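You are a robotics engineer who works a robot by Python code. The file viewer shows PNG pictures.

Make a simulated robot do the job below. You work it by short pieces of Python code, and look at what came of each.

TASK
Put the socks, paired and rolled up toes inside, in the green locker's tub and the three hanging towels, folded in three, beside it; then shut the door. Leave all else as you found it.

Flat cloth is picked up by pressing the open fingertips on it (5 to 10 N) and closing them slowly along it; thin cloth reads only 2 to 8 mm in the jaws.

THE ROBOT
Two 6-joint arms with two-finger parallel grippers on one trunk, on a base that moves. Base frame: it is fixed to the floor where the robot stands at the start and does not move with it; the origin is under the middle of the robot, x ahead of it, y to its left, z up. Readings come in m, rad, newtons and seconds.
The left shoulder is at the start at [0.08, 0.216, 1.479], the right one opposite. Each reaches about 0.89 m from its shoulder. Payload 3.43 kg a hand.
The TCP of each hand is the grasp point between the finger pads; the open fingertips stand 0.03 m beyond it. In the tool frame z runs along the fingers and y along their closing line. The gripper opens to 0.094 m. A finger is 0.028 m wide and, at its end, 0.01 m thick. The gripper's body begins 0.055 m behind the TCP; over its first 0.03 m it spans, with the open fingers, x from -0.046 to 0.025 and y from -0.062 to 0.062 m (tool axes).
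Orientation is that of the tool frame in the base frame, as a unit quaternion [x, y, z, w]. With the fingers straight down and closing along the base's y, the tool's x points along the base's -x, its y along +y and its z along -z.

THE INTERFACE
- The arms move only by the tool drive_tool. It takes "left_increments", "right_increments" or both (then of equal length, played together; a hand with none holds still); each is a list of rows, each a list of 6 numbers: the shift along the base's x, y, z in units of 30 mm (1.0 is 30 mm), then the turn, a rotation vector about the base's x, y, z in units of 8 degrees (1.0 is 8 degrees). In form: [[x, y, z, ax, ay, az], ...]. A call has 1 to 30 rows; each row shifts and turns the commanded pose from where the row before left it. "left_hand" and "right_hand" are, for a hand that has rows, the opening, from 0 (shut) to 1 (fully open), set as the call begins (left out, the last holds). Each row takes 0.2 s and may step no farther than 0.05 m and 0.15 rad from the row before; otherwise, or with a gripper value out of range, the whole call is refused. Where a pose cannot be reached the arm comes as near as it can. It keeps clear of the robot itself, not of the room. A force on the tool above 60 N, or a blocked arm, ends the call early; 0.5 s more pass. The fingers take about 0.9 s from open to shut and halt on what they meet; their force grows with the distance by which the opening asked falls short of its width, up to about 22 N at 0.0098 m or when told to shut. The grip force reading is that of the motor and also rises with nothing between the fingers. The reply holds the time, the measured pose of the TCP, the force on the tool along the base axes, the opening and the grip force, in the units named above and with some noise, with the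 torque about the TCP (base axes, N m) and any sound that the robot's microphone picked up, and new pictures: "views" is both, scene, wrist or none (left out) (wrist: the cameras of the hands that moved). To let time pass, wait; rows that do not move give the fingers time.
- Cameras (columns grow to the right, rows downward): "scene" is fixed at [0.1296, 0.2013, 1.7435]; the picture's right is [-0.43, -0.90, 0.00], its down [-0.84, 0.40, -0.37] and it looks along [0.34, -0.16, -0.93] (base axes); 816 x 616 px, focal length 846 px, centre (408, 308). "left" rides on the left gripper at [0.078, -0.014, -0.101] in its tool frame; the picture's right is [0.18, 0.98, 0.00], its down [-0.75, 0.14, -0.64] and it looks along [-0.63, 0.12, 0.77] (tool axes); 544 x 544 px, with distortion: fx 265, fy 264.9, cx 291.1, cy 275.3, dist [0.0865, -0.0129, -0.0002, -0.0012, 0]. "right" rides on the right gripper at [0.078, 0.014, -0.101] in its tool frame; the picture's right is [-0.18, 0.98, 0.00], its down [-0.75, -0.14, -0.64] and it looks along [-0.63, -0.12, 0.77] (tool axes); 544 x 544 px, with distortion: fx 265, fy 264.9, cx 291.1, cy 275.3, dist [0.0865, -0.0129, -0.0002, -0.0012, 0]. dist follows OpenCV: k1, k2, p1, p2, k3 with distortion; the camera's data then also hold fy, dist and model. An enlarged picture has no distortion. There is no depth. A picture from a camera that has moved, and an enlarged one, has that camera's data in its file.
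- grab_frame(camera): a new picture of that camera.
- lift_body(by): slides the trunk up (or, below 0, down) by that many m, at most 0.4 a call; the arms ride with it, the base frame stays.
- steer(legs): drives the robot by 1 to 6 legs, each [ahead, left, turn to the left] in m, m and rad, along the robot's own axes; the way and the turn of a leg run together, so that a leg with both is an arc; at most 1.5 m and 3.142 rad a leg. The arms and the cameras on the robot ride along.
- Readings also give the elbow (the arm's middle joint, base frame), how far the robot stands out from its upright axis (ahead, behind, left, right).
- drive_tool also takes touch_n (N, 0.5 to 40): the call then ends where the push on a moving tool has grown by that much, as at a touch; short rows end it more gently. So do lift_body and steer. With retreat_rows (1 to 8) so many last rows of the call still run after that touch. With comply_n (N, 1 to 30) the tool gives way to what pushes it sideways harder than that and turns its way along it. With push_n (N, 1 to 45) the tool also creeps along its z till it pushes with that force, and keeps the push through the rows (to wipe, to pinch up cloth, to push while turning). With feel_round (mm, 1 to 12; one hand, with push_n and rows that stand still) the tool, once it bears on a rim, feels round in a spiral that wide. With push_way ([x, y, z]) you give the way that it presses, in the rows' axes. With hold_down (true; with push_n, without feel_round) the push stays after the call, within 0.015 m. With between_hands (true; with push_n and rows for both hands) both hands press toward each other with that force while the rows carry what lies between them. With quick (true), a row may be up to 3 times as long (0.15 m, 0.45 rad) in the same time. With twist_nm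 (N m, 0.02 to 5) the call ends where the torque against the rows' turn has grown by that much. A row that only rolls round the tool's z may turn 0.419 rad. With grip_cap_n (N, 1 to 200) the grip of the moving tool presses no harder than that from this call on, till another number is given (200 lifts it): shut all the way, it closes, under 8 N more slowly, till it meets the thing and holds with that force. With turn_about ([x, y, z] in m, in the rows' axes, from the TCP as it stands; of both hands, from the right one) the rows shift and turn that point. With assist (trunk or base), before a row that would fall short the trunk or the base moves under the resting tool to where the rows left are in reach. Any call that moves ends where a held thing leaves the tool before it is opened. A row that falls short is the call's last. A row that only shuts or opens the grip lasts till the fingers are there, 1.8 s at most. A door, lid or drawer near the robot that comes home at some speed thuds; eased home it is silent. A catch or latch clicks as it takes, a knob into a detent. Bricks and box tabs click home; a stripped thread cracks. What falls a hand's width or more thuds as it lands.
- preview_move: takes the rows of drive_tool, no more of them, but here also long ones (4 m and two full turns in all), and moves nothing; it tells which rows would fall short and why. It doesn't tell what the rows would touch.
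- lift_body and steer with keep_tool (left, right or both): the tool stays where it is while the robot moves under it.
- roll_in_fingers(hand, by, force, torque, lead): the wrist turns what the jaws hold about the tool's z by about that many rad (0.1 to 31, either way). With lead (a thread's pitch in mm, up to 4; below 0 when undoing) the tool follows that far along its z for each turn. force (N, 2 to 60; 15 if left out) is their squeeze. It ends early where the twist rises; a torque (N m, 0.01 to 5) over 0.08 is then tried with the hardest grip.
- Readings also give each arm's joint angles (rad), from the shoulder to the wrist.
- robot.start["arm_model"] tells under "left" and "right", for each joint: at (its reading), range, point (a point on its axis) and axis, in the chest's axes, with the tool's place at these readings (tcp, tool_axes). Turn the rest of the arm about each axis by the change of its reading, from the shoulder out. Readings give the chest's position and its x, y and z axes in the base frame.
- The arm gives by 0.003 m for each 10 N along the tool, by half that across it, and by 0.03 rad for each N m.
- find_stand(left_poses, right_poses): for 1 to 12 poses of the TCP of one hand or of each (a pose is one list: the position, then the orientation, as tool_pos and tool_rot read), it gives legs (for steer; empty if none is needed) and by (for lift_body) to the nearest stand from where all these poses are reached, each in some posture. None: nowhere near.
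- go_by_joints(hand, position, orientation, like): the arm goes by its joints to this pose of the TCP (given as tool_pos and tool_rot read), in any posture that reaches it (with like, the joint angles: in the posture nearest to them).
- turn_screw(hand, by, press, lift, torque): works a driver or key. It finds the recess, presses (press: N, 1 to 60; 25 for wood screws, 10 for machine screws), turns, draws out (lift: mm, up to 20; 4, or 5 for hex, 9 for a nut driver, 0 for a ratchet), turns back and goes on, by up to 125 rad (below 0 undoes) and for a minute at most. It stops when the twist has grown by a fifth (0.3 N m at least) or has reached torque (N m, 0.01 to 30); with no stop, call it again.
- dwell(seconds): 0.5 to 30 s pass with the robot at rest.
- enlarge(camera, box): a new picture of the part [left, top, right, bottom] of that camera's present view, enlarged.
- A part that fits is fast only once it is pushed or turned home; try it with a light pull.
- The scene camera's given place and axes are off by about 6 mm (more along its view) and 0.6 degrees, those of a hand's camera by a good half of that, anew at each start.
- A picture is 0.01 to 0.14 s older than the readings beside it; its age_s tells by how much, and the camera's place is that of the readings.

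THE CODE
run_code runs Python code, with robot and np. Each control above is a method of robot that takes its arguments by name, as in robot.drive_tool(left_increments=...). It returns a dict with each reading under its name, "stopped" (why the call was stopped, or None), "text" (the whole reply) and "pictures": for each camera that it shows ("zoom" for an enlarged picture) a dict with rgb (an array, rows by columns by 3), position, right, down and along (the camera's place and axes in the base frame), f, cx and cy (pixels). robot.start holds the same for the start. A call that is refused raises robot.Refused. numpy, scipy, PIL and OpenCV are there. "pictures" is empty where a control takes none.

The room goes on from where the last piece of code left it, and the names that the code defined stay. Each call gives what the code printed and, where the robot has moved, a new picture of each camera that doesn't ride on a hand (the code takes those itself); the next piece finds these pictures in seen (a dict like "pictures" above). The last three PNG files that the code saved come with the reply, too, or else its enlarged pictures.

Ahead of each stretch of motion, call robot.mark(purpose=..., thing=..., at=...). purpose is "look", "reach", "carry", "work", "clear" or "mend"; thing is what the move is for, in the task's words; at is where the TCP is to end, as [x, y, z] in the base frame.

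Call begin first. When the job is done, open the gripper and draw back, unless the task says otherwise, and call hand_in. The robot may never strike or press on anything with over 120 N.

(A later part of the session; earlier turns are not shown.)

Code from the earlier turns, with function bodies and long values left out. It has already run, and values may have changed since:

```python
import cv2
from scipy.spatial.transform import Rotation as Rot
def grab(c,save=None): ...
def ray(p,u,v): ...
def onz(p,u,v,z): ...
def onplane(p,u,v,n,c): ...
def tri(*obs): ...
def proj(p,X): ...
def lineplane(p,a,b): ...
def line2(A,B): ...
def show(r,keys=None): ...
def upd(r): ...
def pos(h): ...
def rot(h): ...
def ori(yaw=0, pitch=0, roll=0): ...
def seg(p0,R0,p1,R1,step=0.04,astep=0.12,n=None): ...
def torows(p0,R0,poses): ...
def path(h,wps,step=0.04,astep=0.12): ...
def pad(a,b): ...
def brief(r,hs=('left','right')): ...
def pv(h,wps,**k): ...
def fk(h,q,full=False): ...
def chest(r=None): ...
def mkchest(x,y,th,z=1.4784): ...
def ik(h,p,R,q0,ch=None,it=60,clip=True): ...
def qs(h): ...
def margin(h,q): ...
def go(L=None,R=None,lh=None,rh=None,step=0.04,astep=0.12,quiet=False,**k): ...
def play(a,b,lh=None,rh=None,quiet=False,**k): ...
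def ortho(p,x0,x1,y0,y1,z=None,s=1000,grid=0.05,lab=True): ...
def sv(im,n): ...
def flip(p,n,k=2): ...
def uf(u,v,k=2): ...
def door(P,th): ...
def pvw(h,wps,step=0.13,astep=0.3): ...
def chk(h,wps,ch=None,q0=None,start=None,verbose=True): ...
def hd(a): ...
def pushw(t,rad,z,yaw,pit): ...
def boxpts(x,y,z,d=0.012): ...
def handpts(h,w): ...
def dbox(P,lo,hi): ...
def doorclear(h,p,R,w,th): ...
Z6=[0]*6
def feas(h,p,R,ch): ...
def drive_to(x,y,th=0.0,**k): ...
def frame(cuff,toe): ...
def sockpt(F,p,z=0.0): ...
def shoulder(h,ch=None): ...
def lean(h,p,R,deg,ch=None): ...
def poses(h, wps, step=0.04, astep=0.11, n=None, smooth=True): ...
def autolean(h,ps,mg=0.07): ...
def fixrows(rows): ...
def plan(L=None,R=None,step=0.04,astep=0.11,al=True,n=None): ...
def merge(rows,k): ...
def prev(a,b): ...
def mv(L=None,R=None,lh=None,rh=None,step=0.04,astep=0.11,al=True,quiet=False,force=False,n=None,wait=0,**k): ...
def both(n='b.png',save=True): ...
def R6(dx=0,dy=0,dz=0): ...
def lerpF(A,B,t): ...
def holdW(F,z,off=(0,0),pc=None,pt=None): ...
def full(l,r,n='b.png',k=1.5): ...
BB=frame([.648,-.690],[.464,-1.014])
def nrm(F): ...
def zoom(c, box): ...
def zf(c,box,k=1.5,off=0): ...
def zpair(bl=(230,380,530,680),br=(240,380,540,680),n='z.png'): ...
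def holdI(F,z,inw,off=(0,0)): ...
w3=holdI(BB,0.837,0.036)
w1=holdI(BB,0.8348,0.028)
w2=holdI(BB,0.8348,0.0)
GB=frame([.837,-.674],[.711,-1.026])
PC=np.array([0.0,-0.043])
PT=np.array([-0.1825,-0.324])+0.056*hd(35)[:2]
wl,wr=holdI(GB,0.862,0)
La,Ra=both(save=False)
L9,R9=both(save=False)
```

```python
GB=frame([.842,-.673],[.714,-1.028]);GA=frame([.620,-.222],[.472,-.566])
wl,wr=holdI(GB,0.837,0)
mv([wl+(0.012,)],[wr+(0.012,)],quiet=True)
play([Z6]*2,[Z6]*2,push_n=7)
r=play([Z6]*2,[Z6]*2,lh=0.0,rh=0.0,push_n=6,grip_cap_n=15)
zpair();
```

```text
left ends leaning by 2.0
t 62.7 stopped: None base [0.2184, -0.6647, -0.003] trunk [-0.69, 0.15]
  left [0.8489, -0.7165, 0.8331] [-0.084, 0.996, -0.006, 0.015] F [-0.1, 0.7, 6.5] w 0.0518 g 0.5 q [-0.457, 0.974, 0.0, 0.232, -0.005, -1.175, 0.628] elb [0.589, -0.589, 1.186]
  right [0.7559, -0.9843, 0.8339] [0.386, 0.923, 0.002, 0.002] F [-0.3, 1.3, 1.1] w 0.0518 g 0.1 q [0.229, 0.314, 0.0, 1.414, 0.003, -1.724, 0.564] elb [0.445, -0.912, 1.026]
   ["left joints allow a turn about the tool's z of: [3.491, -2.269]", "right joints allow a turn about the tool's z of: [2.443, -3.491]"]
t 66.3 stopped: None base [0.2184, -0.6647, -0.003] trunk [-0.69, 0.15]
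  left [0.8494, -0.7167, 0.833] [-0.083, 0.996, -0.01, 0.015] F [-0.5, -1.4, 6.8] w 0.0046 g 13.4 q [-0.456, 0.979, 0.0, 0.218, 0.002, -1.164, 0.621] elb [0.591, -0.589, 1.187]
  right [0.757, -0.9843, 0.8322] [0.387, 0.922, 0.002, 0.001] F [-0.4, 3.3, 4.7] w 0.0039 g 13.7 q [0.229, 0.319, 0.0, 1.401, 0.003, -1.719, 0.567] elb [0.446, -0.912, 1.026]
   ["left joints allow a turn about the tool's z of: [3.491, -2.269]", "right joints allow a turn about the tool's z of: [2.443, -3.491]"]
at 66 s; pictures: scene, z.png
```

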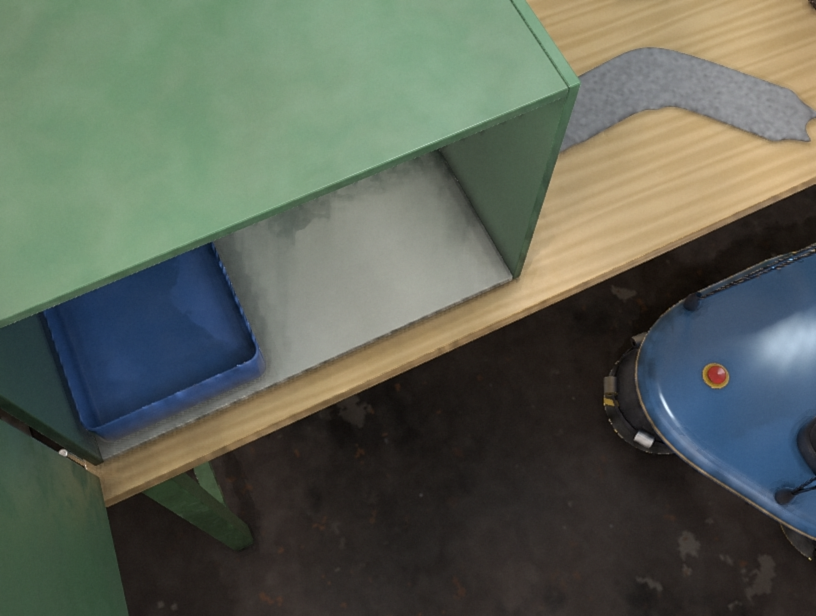

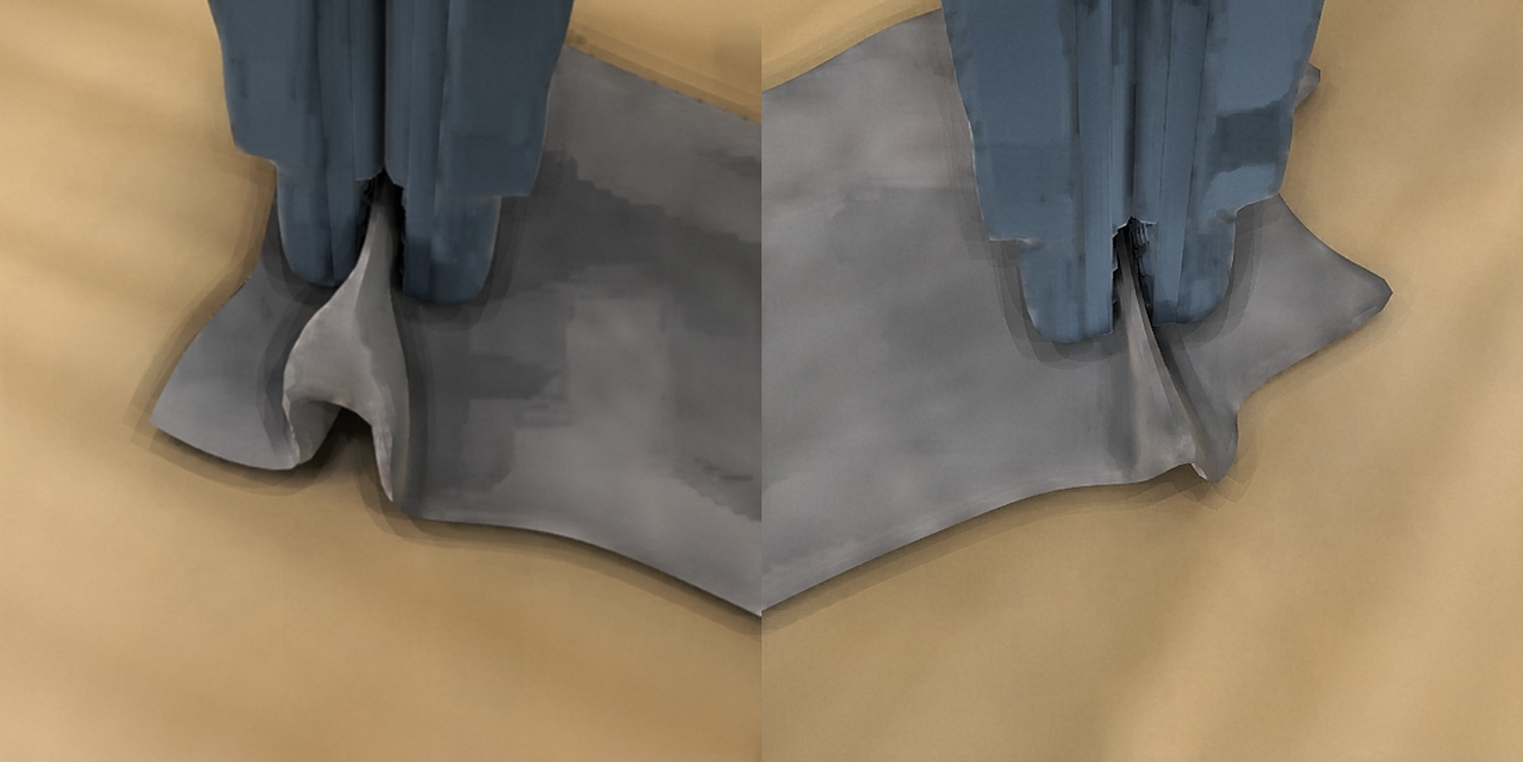

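```python
robot.mark(purpose='carry',thing='the far grey sock, onto its mate',at=list(sockpt(GA,PC,0.835)))
ws=[holdI(GB,0.86,0.02,(-0.008,0.008)),holdI(lerpF(GB,GA,0.1),0.94,0.022),holdI(lerpF(GB,GA,0.5),0.955,0.022,(0.03,0)),holdI(GA,0.952,0.022,0.082*nrm(GA))]
sp=(0.015,0.028,0.035,0.03)
mv([w[0]+(s,) for w,s in zip(ws,sp)],[w[1]+(s,) for w,s in zip(ws,sp)])
L9,R9=both(save=False);full(L9,R9)
sv(np.hstack([ortho(L9,0.5,0.8,-0.42,-0.16,z=0.804,s=2500,grid=0.02),ortho(R9,0.42,0.72,-0.64,-0.38,z=0.804,s=2500,grid=0.02)]),'o1.png')
```

```text
left ends leaning by 14.0
right ends leaning by 12.0
t 70.7 stopped: None base [0.2184, -0.6647, -0.003] trunk [-0.69, 0.15]
  left [0.7028, -0.3169, 0.948] [-0.052, 0.991, 0.033, 0.117] F [1.2, -1.8, -1.9] w 0.0046 g 13.6 q [0.316, 0.136, 0.0, 2.012, -0.002, -1.906, -0.211] elb [0.383, -0.421, 1.005]
  right [0.607, -0.5446, 0.9498] [0.41, 0.906, 0.1, 0.031] F [-0.4, 3.4, 0.0] w 0.0037 g 13.7 q [-0.831, 0.236, 0.0, 1.888, 0.003, -1.916, 1.681] elb [0.383, -0.789, 1.0151]
   ["left joints allow a turn about the tool's z of: [2.793, -3.142]", "right joints allow a turn about the tool's z of: [1.222, -4.538]"]
at 71 s; pictures: scene, b.png, o1.png
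```

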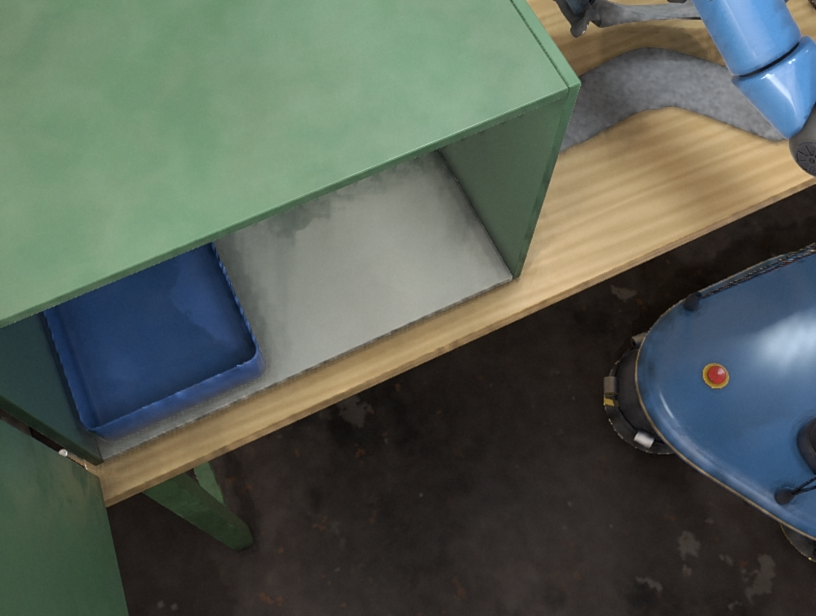

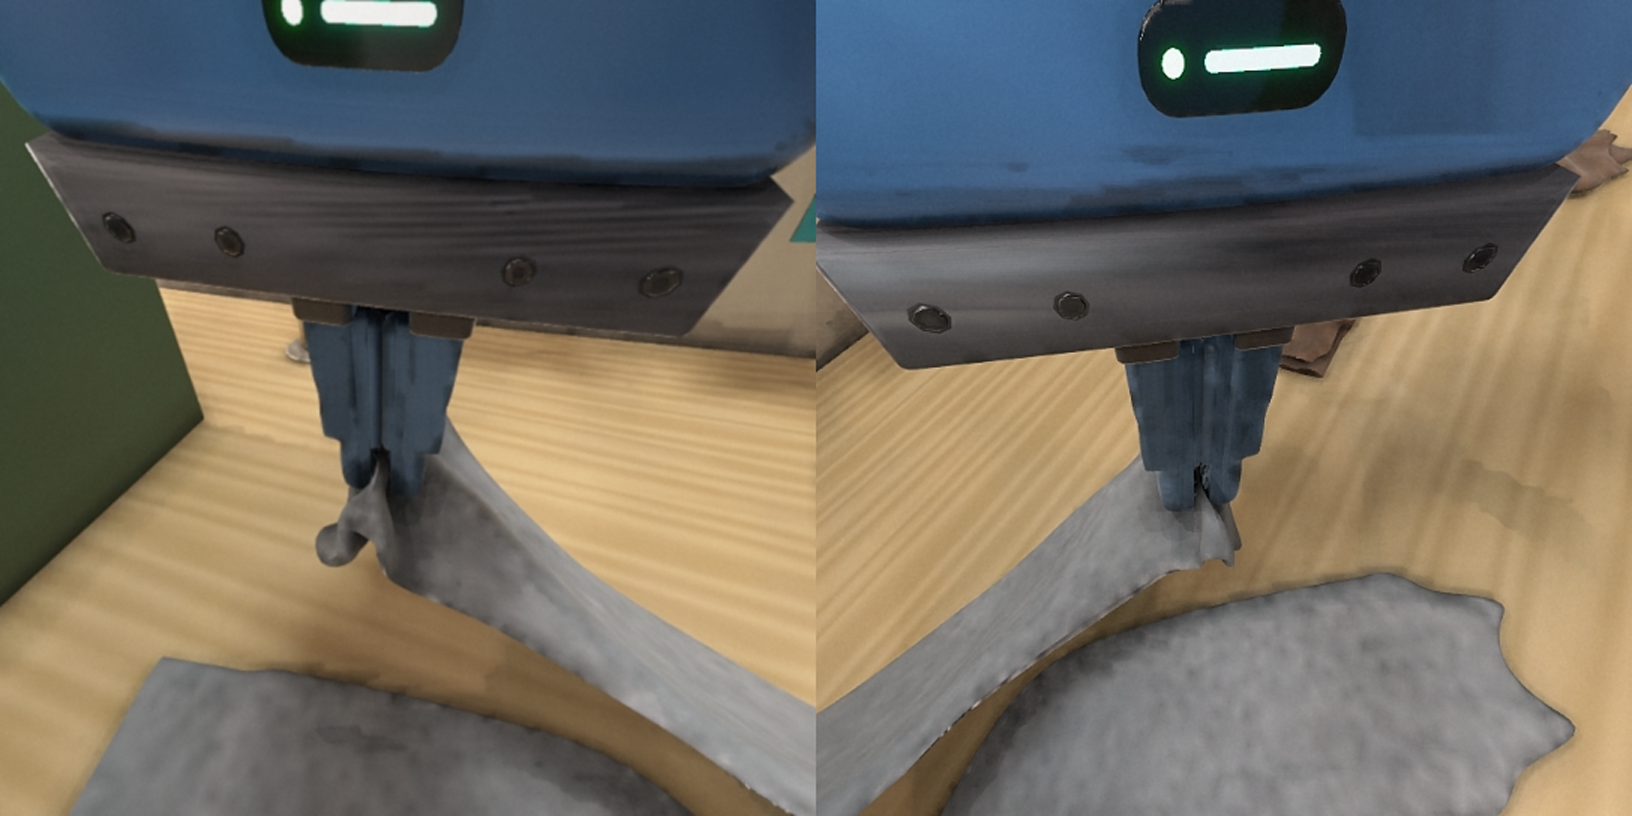

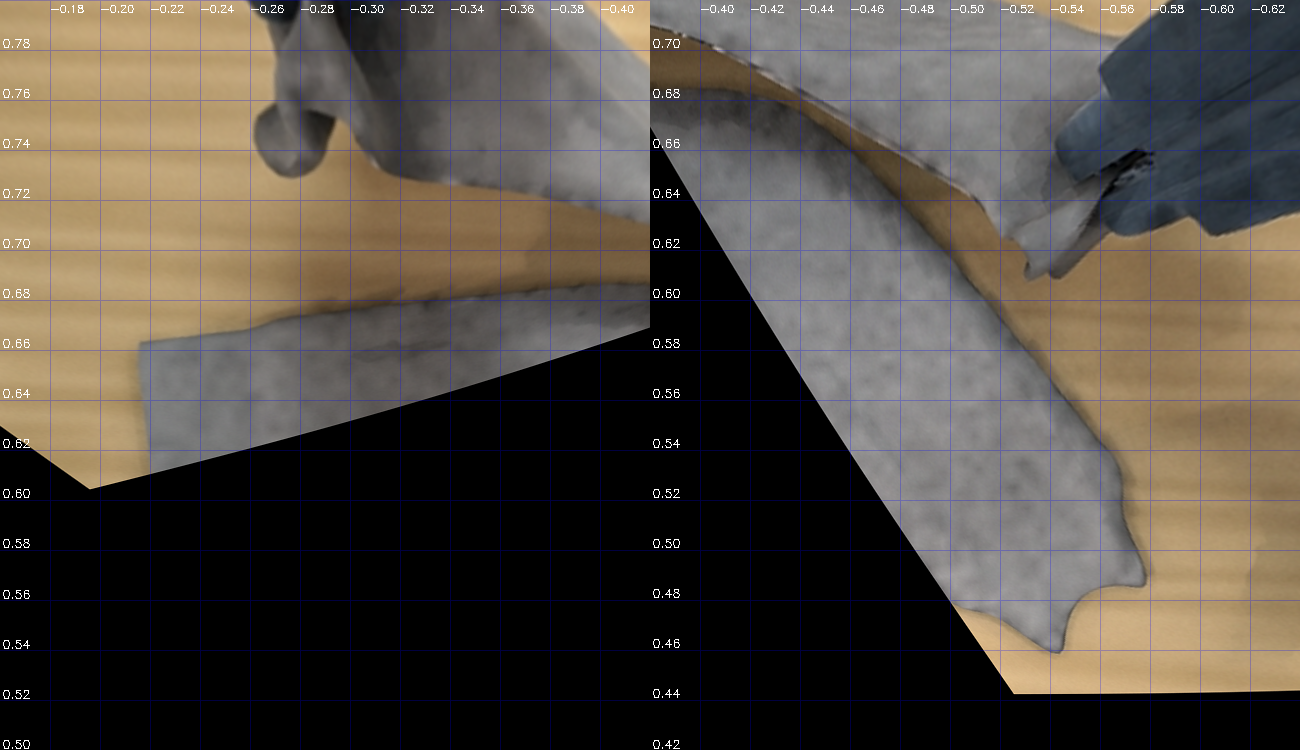

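```python
GA=frame([.623,-.220],[.473,-.562])
ws=[holdI(GA,0.925,0.022,0.073*nrm(GA)),holdI(GA,0.866,0.018,0.020*nrm(GA)),holdI(GA,0.853,0.022,0.011*nrm(GA)),holdI(GA,0.841,0.032,0.005*nrm(GA)),holdI(GA,0.8352,0.025,0.004*nrm(GA))]
sp=(0.014,0.014,0.01,0.008,0.005)
mv([w[0]+(s,) for w,s in zip(ws,sp)],[w[1]+(s,) for w,s in zip(ws,sp)])
zpair();
```

```text
PREVIEW 14 right hand would fall short: row 13, 14 (row 13: the arm would meet the robot's body; short by 0.004 m and 0.0 rad; no clear posture reaches the last pose from here; it does with the base 0.0 m ahead and 0.1 to the left; it does with the tool turned by [-0.175, 0.192, 0.0] rad about the base axes; with assist the robot looks for a place from which the rows are in reach)
Traceback (most recent call last):
  File "code36", line 5, in <module>
    mv([w[0]+(s,) for w,s in zip(ws,sp)],[w[1]+(s,) for w,s in zip(ws,sp)])
    ~~^^^^^^^^^^^^^^^^^^^^^^^^^^^^^^^^^^^^^^^^^^^^^^^^^^^^^^^^^^^^^^^^^^^^^
  File "code24", line 62, in mv
    if not prev(a,b) and not force: raise RuntimeError('not in reach')
                                    ^^^^^^^^^^^^^^^^^^^^^^^^^^^^^^^^^^
RuntimeError: not in reach
at 71 s; pictures: scene
```

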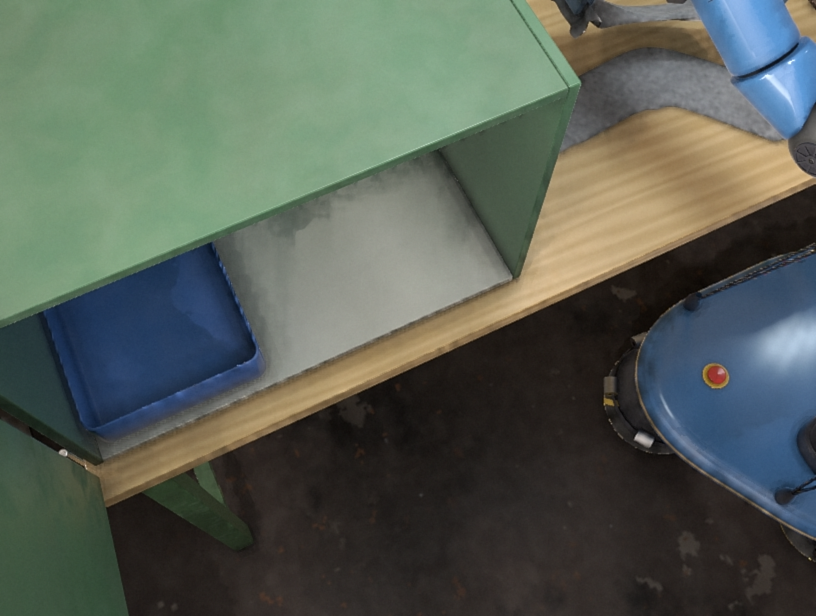

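```python
def tilt(beta,tau,pit=0):
    # closing line along heading beta; tau>0: the hand leans back, fingers point along beta
    return Rot.from_rotvec(hd(beta-90)*np.radians(tau))*ori(beta-90,pit)
print(tilt(90,45).apply([0,0,1]),tilt(90,45).apply([0,1,0]))
def tipp(c,R): return np.array(c,float)-0.03*R.apply([0,0,1])
def scan(h,keys,stands):
    for bx,by,z in stands:
        ch=mkchest(bx,by,0,z);out=[]
        for c,b in keys:
            R=tilt(b,0);e,m,ec,q=feas(h,tipp(c,R),R,ch);lim=[]
            for sg in (1,-1):
                qq=q.copy();ok=None
                for t in range(0,75,5):
                    R=tilt(b,sg*t);qq,e=ik(h,tipp(np.array(c)+[0,0,0.01],R),R,qq,ch);ec=np.hypot(*fk(h,qq,True)[2][3][:2])
                    if e>1e-3 or ec<0.19 or margin(h,qq)[0]<0.03: break
                    ok=sg*t
                lim.append(ok)
            out.append(lim)
        print(h,bx,by,z,out)
keys=[([.49,-.55,.81],41),([.56,-.49,.81],41),([.63,-.42,.81],65),([.63,-.40,.81],96)]
scan('left',keys,[(0.10,-0.47,1.358),(0.05,-0.47,1.358),(0.10,-0.40,1.358),(0.10,-0.47,1.42),(0.14,-0.47,1.42),(0.14,-0.40,1.42)])
scan('right',keys,[(0.10,-0.47,1.358),(0.10,-0.3,1.358),(0.10,-0.2,1.42)])
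```

```text
[ 0.      0.7071 -0.7071] [0.     0.7071 0.7071]
left 0.1 -0.47 1.358 [[20, -70], [45, -55], [65, -60], [45, -70]]
left 0.05 -0.47 1.358 [[30, -60], [70, -45], [55, -45], [35, -70]]
left 0.1 -0.4 1.358 [[10, -65], [35, -50], [55, -60], [35, -70]]
left 0.1 -0.47 1.42 [[20, -55], [45, -45], [55, -45], [35, -70]]
left 0.14 -0.47 1.42 [[15, -65], [40, -55], [60, -55], [45, -70]]
left 0.14 -0.4 1.42 [[0, -60], [25, -50], [45, -55], [35, -70]]
right 0.1 -0.47 1.358 [[70, -5], [70, -10], [70, -20], [70, -30]]
right 0.1 -0.3 1.358 [[25, -5], [60, -10], [70, -40], [70, -60]]
right 0.1 -0.2 1.42 [[70, -60], [70, -45], [70, -40], [55, -60]]
at 71 s; pictures: none, as the robot has not moved
```

```python
drive_to(0.06,-0.48,keep_tool='both')
mv([w[0]+(s,) for w,s in zip(ws,sp)],[w[1]+(s,) for w,s in zip(ws,sp)])
zpair();
```

```text
t 76.5 stopped: None base [0.0622, -0.4777, -0.015] trunk [-0.69, 0.15]
  left [0.7013, -0.323, 0.9479] [-0.046, 0.991, 0.031, 0.118] F [0.2, 0.1, -1.9] w 0.0046 g 13.4 q [-0.136, 0.506, 0.0, 1.456, -0.108, -1.742, 0.211] elb [0.35, -0.293, 1.06]
  right [0.604, -0.5491, 0.9493] [0.414, 0.904, 0.1, 0.031] F [-2.2, 2.3, 1.0] w 0.0037 g 14.0 q [-0.265, 0.337, 0.0, 1.737, 0.122, -1.897, 1.161] elb [0.289, -0.655, 1.029]
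t 79.6 stopped: None base [0.0623, -0.4778, -0.015] trunk [-0.69, 0.15]
  left [0.6336, -0.2899, 0.8359] [-0.051, 0.999, -0.001, -0.001] F [0.6, -4.3, 0.8] w 0.0046 g 13.6 q [-0.044, 0.386, 0.0, 1.312, 0.002, -1.702, 0.155] elb [0.315, -0.272, 1.037]
  right [0.539, -0.5095, 0.8361] [0.417, 0.909, 0.001, 0.002] F [0.3, 3.2, 1.3] w 0.0037 g 13.7 q [-0.445, 0.236, 0.0, 1.532, -0.002, -1.765, 1.295] elb [0.249, -0.644, 1.015]
   ["left joints allow a turn about the tool's z of: [3.142, -2.793]", "right joints allow a turn about the tool's z of: [1.571, -4.189]"]
at 80 s; pictures: scene, z.png
```

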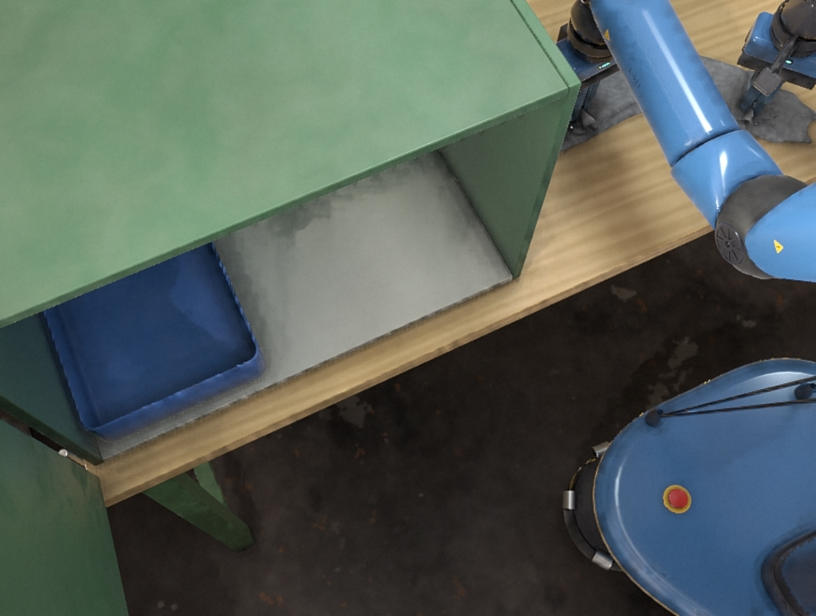

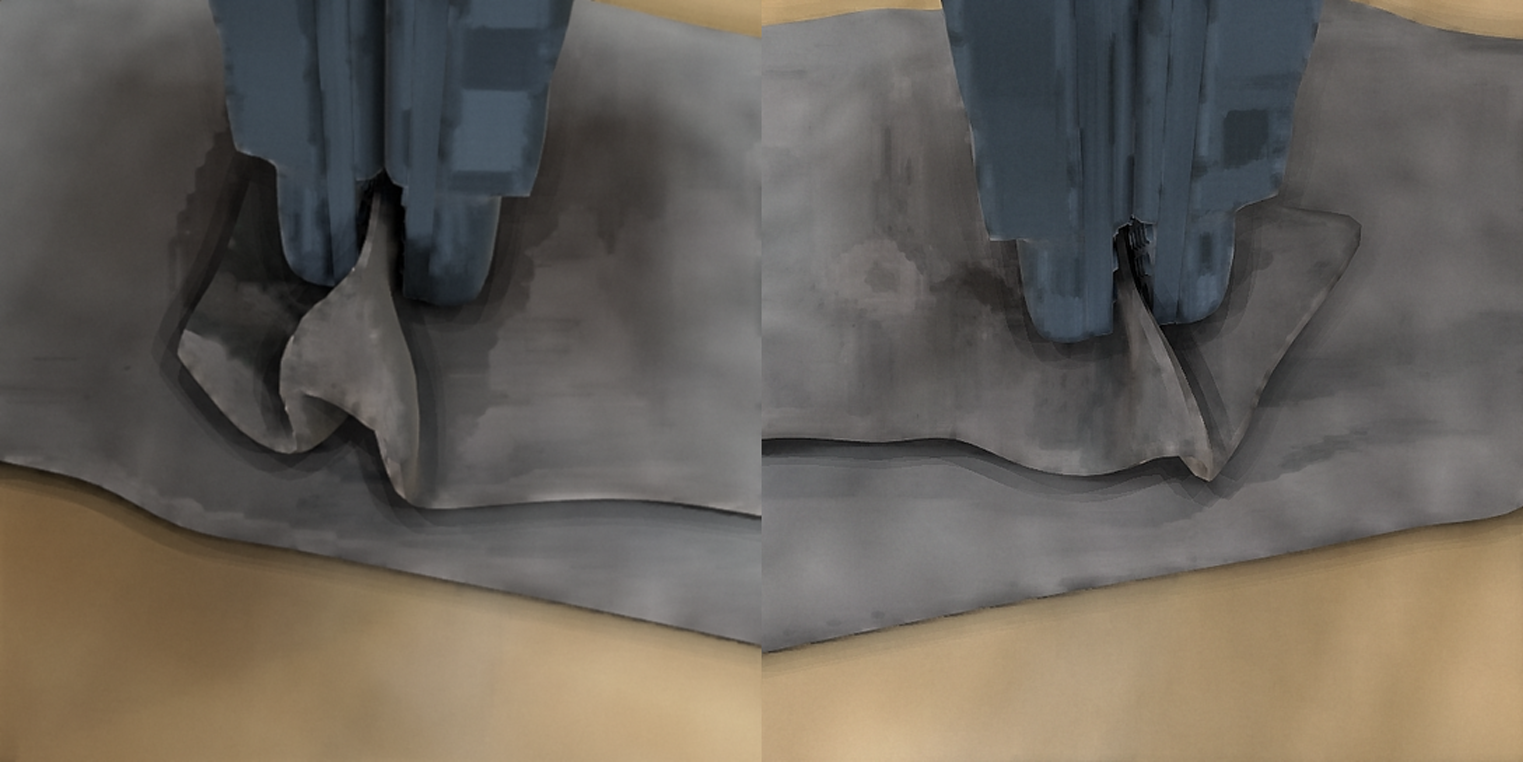

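```python
L9,R9=both(save=False);full(L9,R9)
sv(np.hstack([ortho(L9,0.52,0.76,-0.44,-0.18,z=0.804,s=2500,grid=0.02),ortho(R9,0.44,0.68,-0.62,-0.36,z=0.804,s=2500,grid=0.02)]),'o1.png')
```

```text
at 80 s; pictures: b.png, o1.png
```

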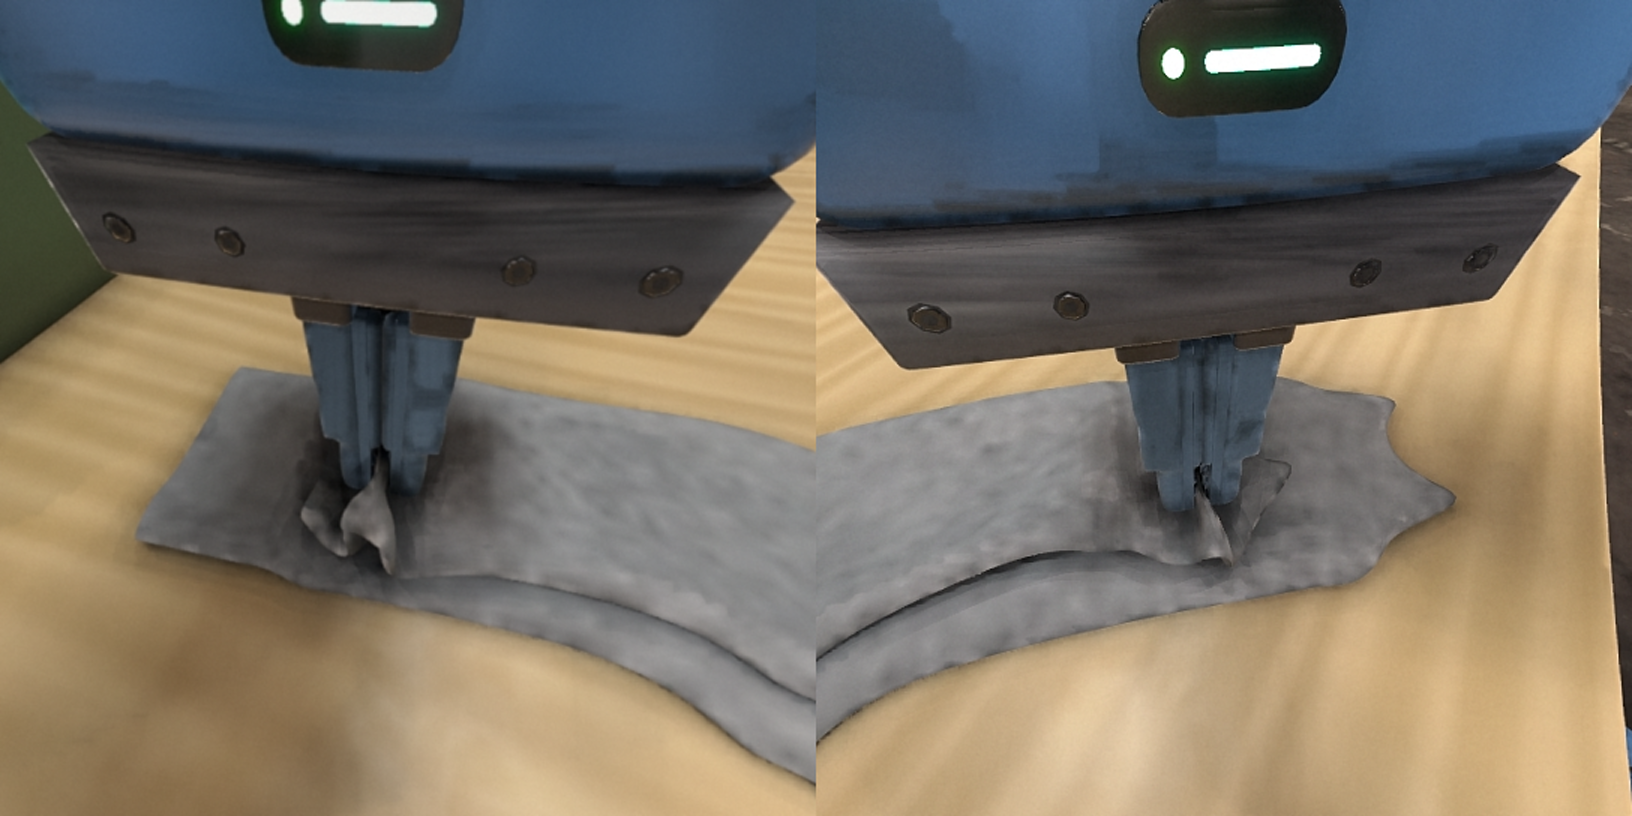

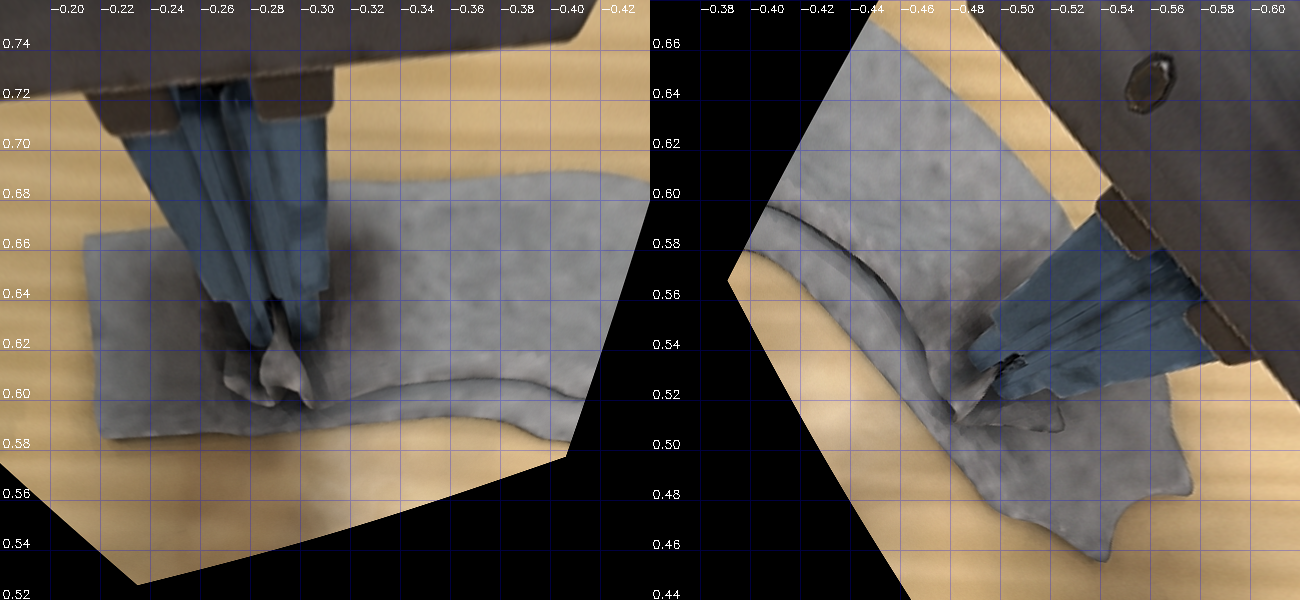

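```python
w1=holdI(GA,0.8346,0.021,0.0*nrm(GA));w2=holdI(GA,0.8346,-0.003,-0.002*nrm(GA))
mv([w1[0]+(0.008,)],[w1[1]+(0.008,)],quiet=True)
mv([w2[0]],[w2[1]],lh=0.55,rh=0.55,n=3)
L9,R9=both(save=False);full(L9,R9)
```

```text
t 81.4 stopped: None base [0.0623, -0.4777, -0.015] trunk [-0.69, 0.15]
  left [0.6247, -0.2583, 0.8347] [-0.048, 0.999, -0.002, -0.003] F [0.0, -0.6, 0.6] w 0.0514 g 0.1 q [0.023, 0.36, 0.0, 1.349, 0.003, -1.714, 0.084] elb [0.306, -0.261, 1.033]
  right [0.5122, -0.5244, 0.8347] [0.416, 0.909, -0.003, 0.002] F [0.4, 2.0, 4.2] w 0.0515 g 0.8 q [-0.442, 0.155, 0.0, 1.637, -0.005, -1.794, 1.288] elb [0.223, -0.656, 1.006]
   ["left joints allow a turn about the tool's z of: [2.967, -2.793]", "right joints allow a turn about the tool's z of: [1.571, -4.189]"]
at 81 s; pictures: scene, b.png
```

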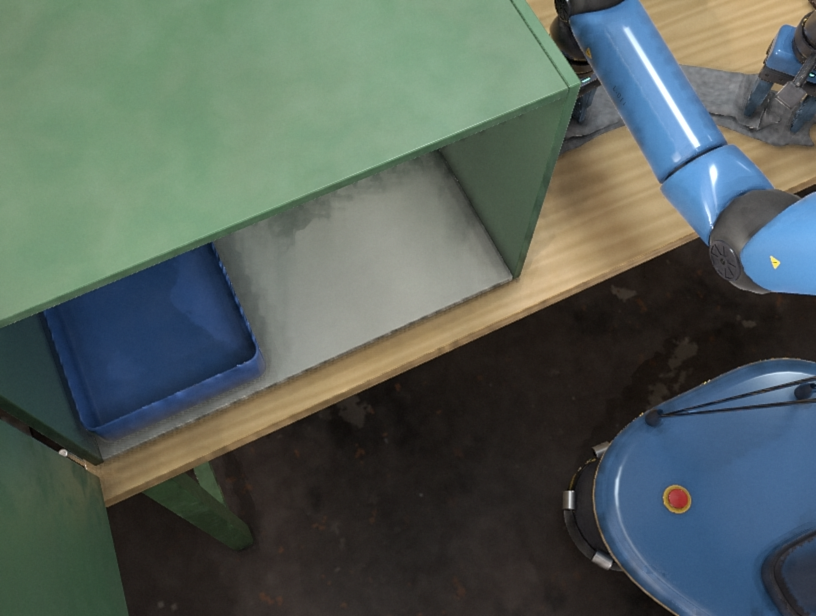

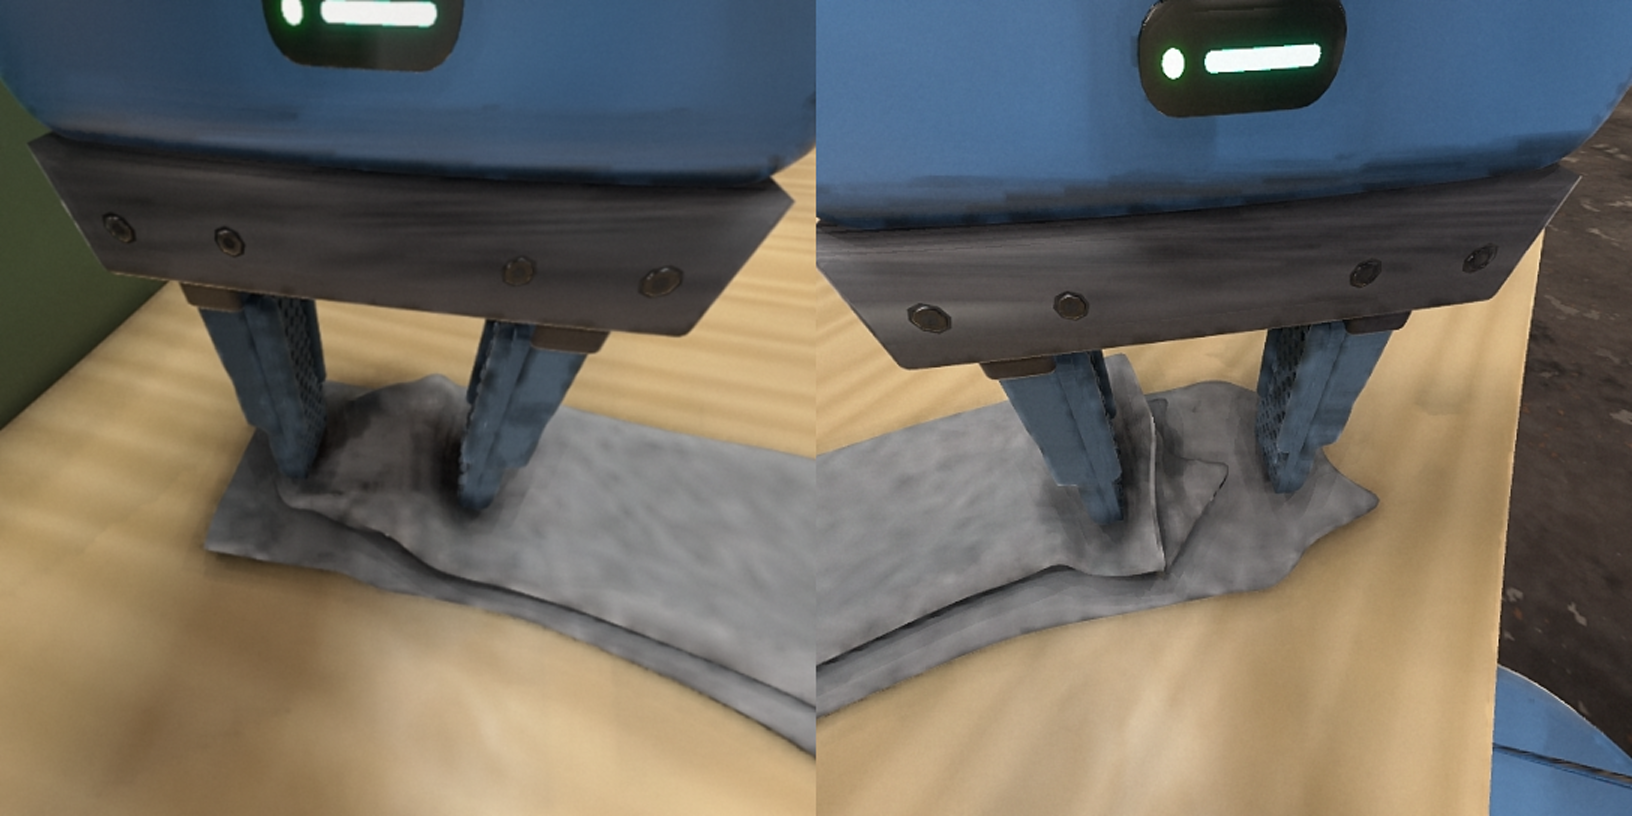

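```python
robot.mark(purpose='reach',thing='the toes of the grey socks',at=[0.485,-0.552,0.833])
Rp=ori(62,36)
WR=[(pos('right')+[0,0,0.03],None,0.02),([0.53,-0.68,0.93],ori(-20,12)),([0.50,-0.80,1.0],ori(35,36))]
WL=[(pos('left')+[0,0,0.03],None,0.02),([0.61,-0.33,0.91],ori(-8,5),0.025),([0.56,-0.47,0.90],ori(-40,4),0.02)]
chk('right',WR);chk('left',WL)
mv(WL,WR,lh=0.45)
L9,R9=both(save=False);full(L9,R9)
sv(np.hstack([ortho(L9,0.42,0.72,-0.62,-0.36,z=0.805,s=2500,grid=0.02),ortho(R9,0.42,0.72,-0.62,-0.18,z=0.805,s=2500,grid=0.02)]),'o1.png')
```

```text
r [ 0.512 -0.524  0.865] err 0.0000 marg 0.12 j5 dq 0.09 ec 0.242 q [-0.44  0.17  1.71 -0.01 -1.88  1.29] elb [ 0.23 -0.65  1.01] wr [ 0.51 -0.52  1.07]
r [ 0.53 -0.68  0.93] err 0.0000 marg 0.08 j5 dq 0.18 ec 0.243 q [-0.09  0.07  2.04 -0.09 -1.92  0.39] elb [ 0.2  -0.69  1.  ] wr [ 0.49 -0.67  1.13]
r [ 0.5 -0.8  1. ] err 0.0000 marg 0.09 j5 dq 0.15 ec 0.243 q [ 0.58  0.02  2.22  0.62 -1.91 -0.89] elb [ 0.18 -0.72  1.  ] wr [ 0.4  -0.87  1.17]
l [ 0.625 -0.258  0.865] err 0.0000 marg 0.20 j5 dq 0.09 ec 0.328 q [ 0.02  0.37  1.43  0.   -1.81  0.09] elb [ 0.31 -0.26  1.03] wr [ 0.63 -0.26  1.07]
l [ 0.61 -0.33  0.91] err 0.0000 marg 0.13 j5 dq 0.09 ec 0.298 q [-0.13  0.31  1.66 -0.   -1.88  0.  ] elb [ 0.29 -0.28  1.03] wr [ 0.59 -0.33  1.11]
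l [ 0.56 -0.47  0.9 ] err 0.0000 marg 0.12 j5 dq 0.06 ec 0.259 q [-0.44  0.3   1.65  0.02 -1.88 -0.24] elb [ 0.27 -0.33  1.02] wr [ 0.55 -0.46  1.1 ]
t 85.2 stopped: None base [0.0623, -0.4778, -0.015] trunk [-0.69, 0.15]
  left [0.5604, -0.4705, 0.8993] [0.343, 0.939, -0.011, 0.034] F [-1.3, -0.9, -2.6] w 0.0421 g 0.1 q [-0.445, 0.297, 0.0, 1.646, 0.014, -1.873, -0.239] elb [0.271, -0.326, 1.023]
  right [0.499, -0.8, 0.9991] [-0.283, 0.909, 0.088, 0.294] F [0.9, -0.8, 1.7] w 0.0513 g 0.1 q [0.576, 0.01, 0.0, 2.232, 0.609, -1.909, -0.885] elb [0.173, -0.717, 0.997]
   ["left joints allow a turn about the tool's z of: [2.618, -3.142]", "right joints allow a turn about the tool's z of: [3.84, -2.094]"]
at 85 s; pictures: scene, b.png, o1.png
```

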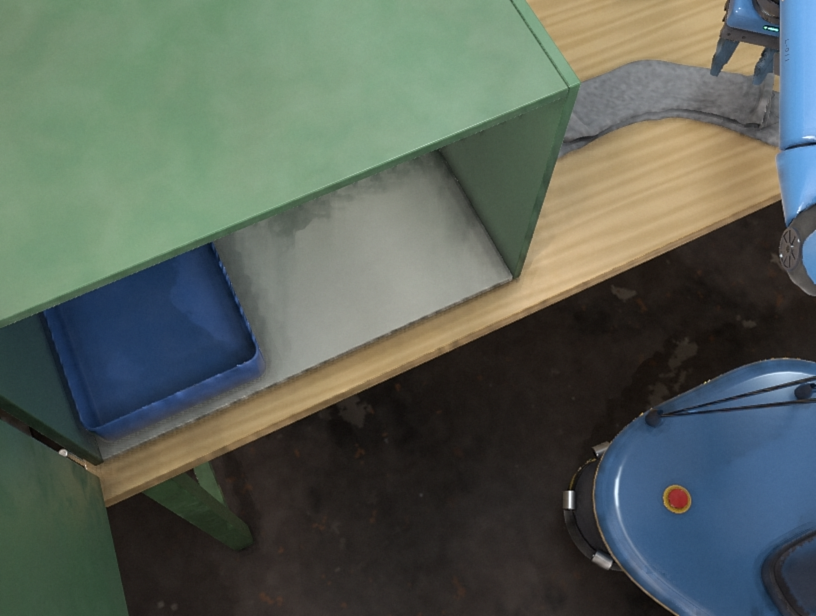

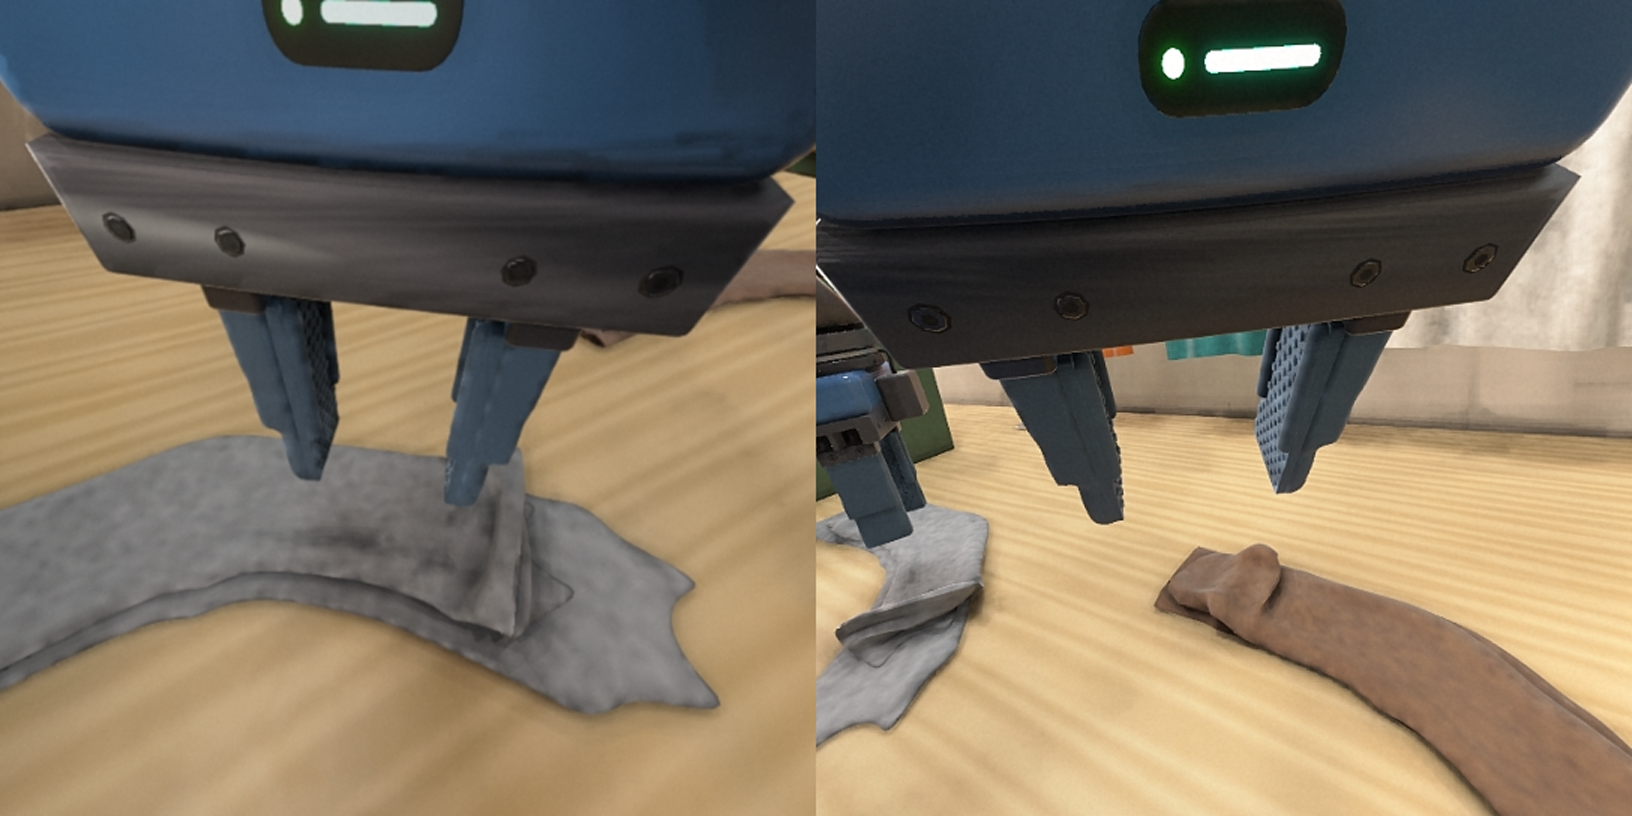

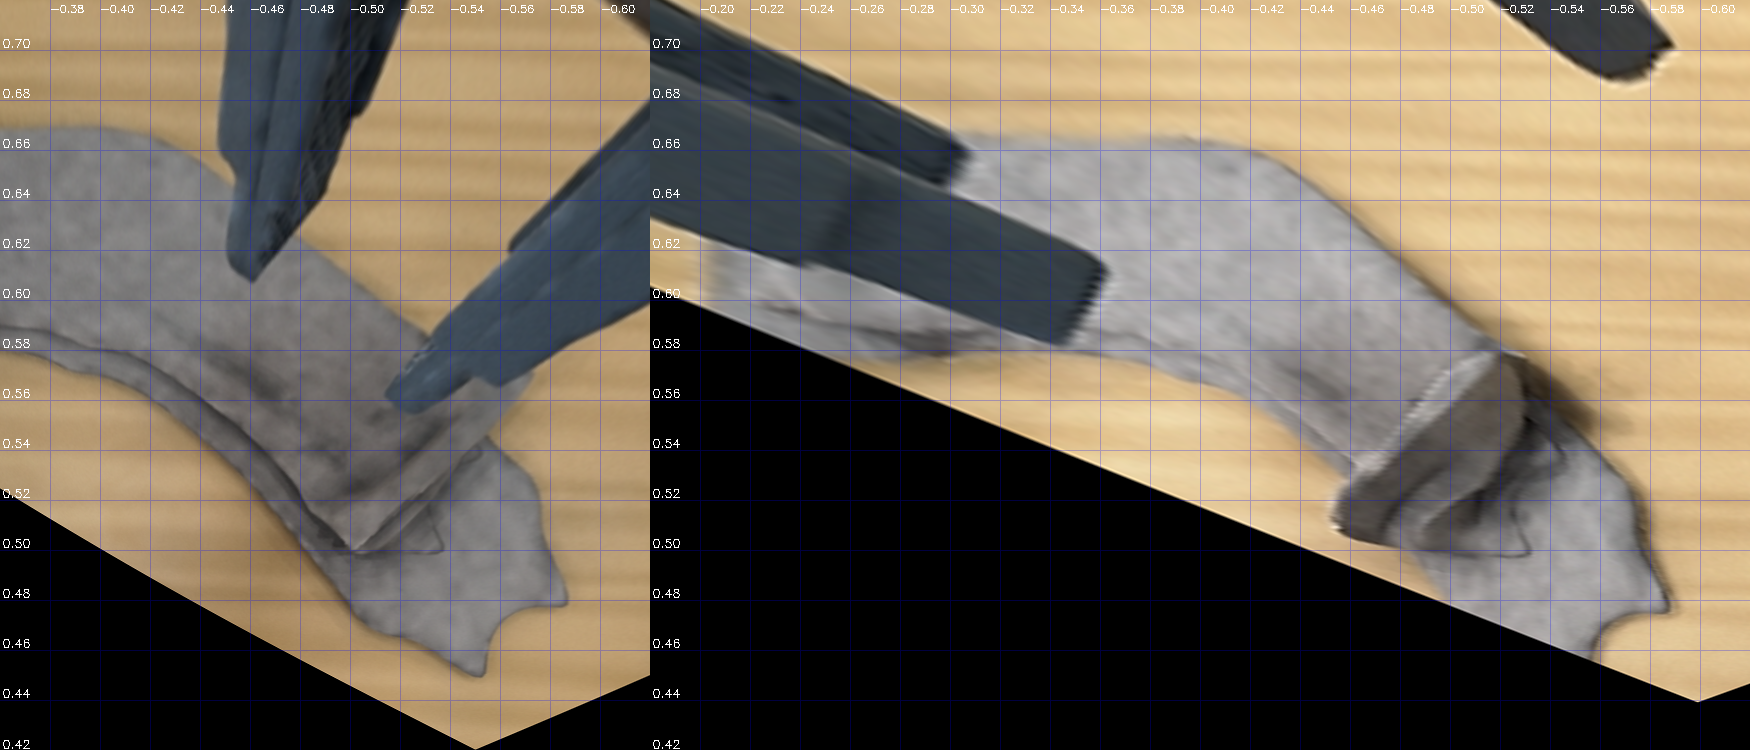

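```python
def P3(xy,z): return np.array([xy[0],xy[1],z],float)
def tw(xy,z,beta,tau,sp=None,pit=0):
    R=tilt(beta,tau,pit);w=(tipp(P3(xy,z),R),R);return w+(sp,) if sp else w
def tip(h): return pos(h)+0.03*rot(h).apply([0,0,1])
B=44;u=hd(B)[:2];N0=np.array([0.473,-0.562])
c=N0+0.010*u
mv([tw(c+0.01*u,0.84,B,3,0.03),tw(c,0.815,B,3,0.02),tw(c,0.803,B,3,0.008)])
play([Z6]*2,None,push_n=6)
def zl(h='left',box=(190,330,600,740),n='z.png'):
    a=zf(h,box);sv(cv2.resize(a['rgb'][::-1,::-1],None,fx=1.5,fy=1.5,interpolation=cv2.INTER_CUBIC),n);return a
a1=zl(n='z1.png')
play([Z6]*2,None,lh=0.0,push_n=5,grip_cap_n=15)
a2=zl(n='z2.png')
```

```text
t 87.1 stopped: None base [0.0623, -0.4778, -0.015] trunk [-0.69, 0.15]
  left [0.4791, -0.5567, 0.8327] [0.389, 0.921, 0.026, 0.01] F [-1.7, -1.4, -2.1] w 0.0421 g 0.1 q [-0.733, 0.251, 0.0, 1.501, -0.056, -1.751, -0.065] elb [0.237, -0.348, 1.017]
   ["left joints allow a turn about the tool's z of: [2.793, -2.967]"]
t 87.8 stopped: None base [0.0622, -0.4777, -0.015] trunk [-0.69, 0.15]
  left [0.4793, -0.5566, 0.8316] [0.389, 0.921, 0.025, 0.011] F [-2.2, 0.1, 7.8] w 0.0419 g 0.1 q [-0.733, 0.253, 0.0, 1.492, -0.054, -1.742, -0.065] elb [0.237, -0.349, 1.017]
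   ["left joints allow a turn about the tool's z of: [2.793, -2.967]"]
t 90.8 stopped: None base [0.0622, -0.4778, -0.015] trunk [-0.69, 0.15]
  left [0.48, -0.5564, 0.8323] [0.39, 0.92, 0.026, 0.012] F [-1.1, -1.1, 3.0] w 0.0033 g 12.2 q [-0.731, 0.251, 0.0, 1.497, -0.058, -1.744, -0.068] elb [0.237, -0.348, 1.017]
   ["left joints allow a turn about the tool's z of: [2.793, -2.967]"]
at 91 s; pictures: scene, z1.png, z2.png
```

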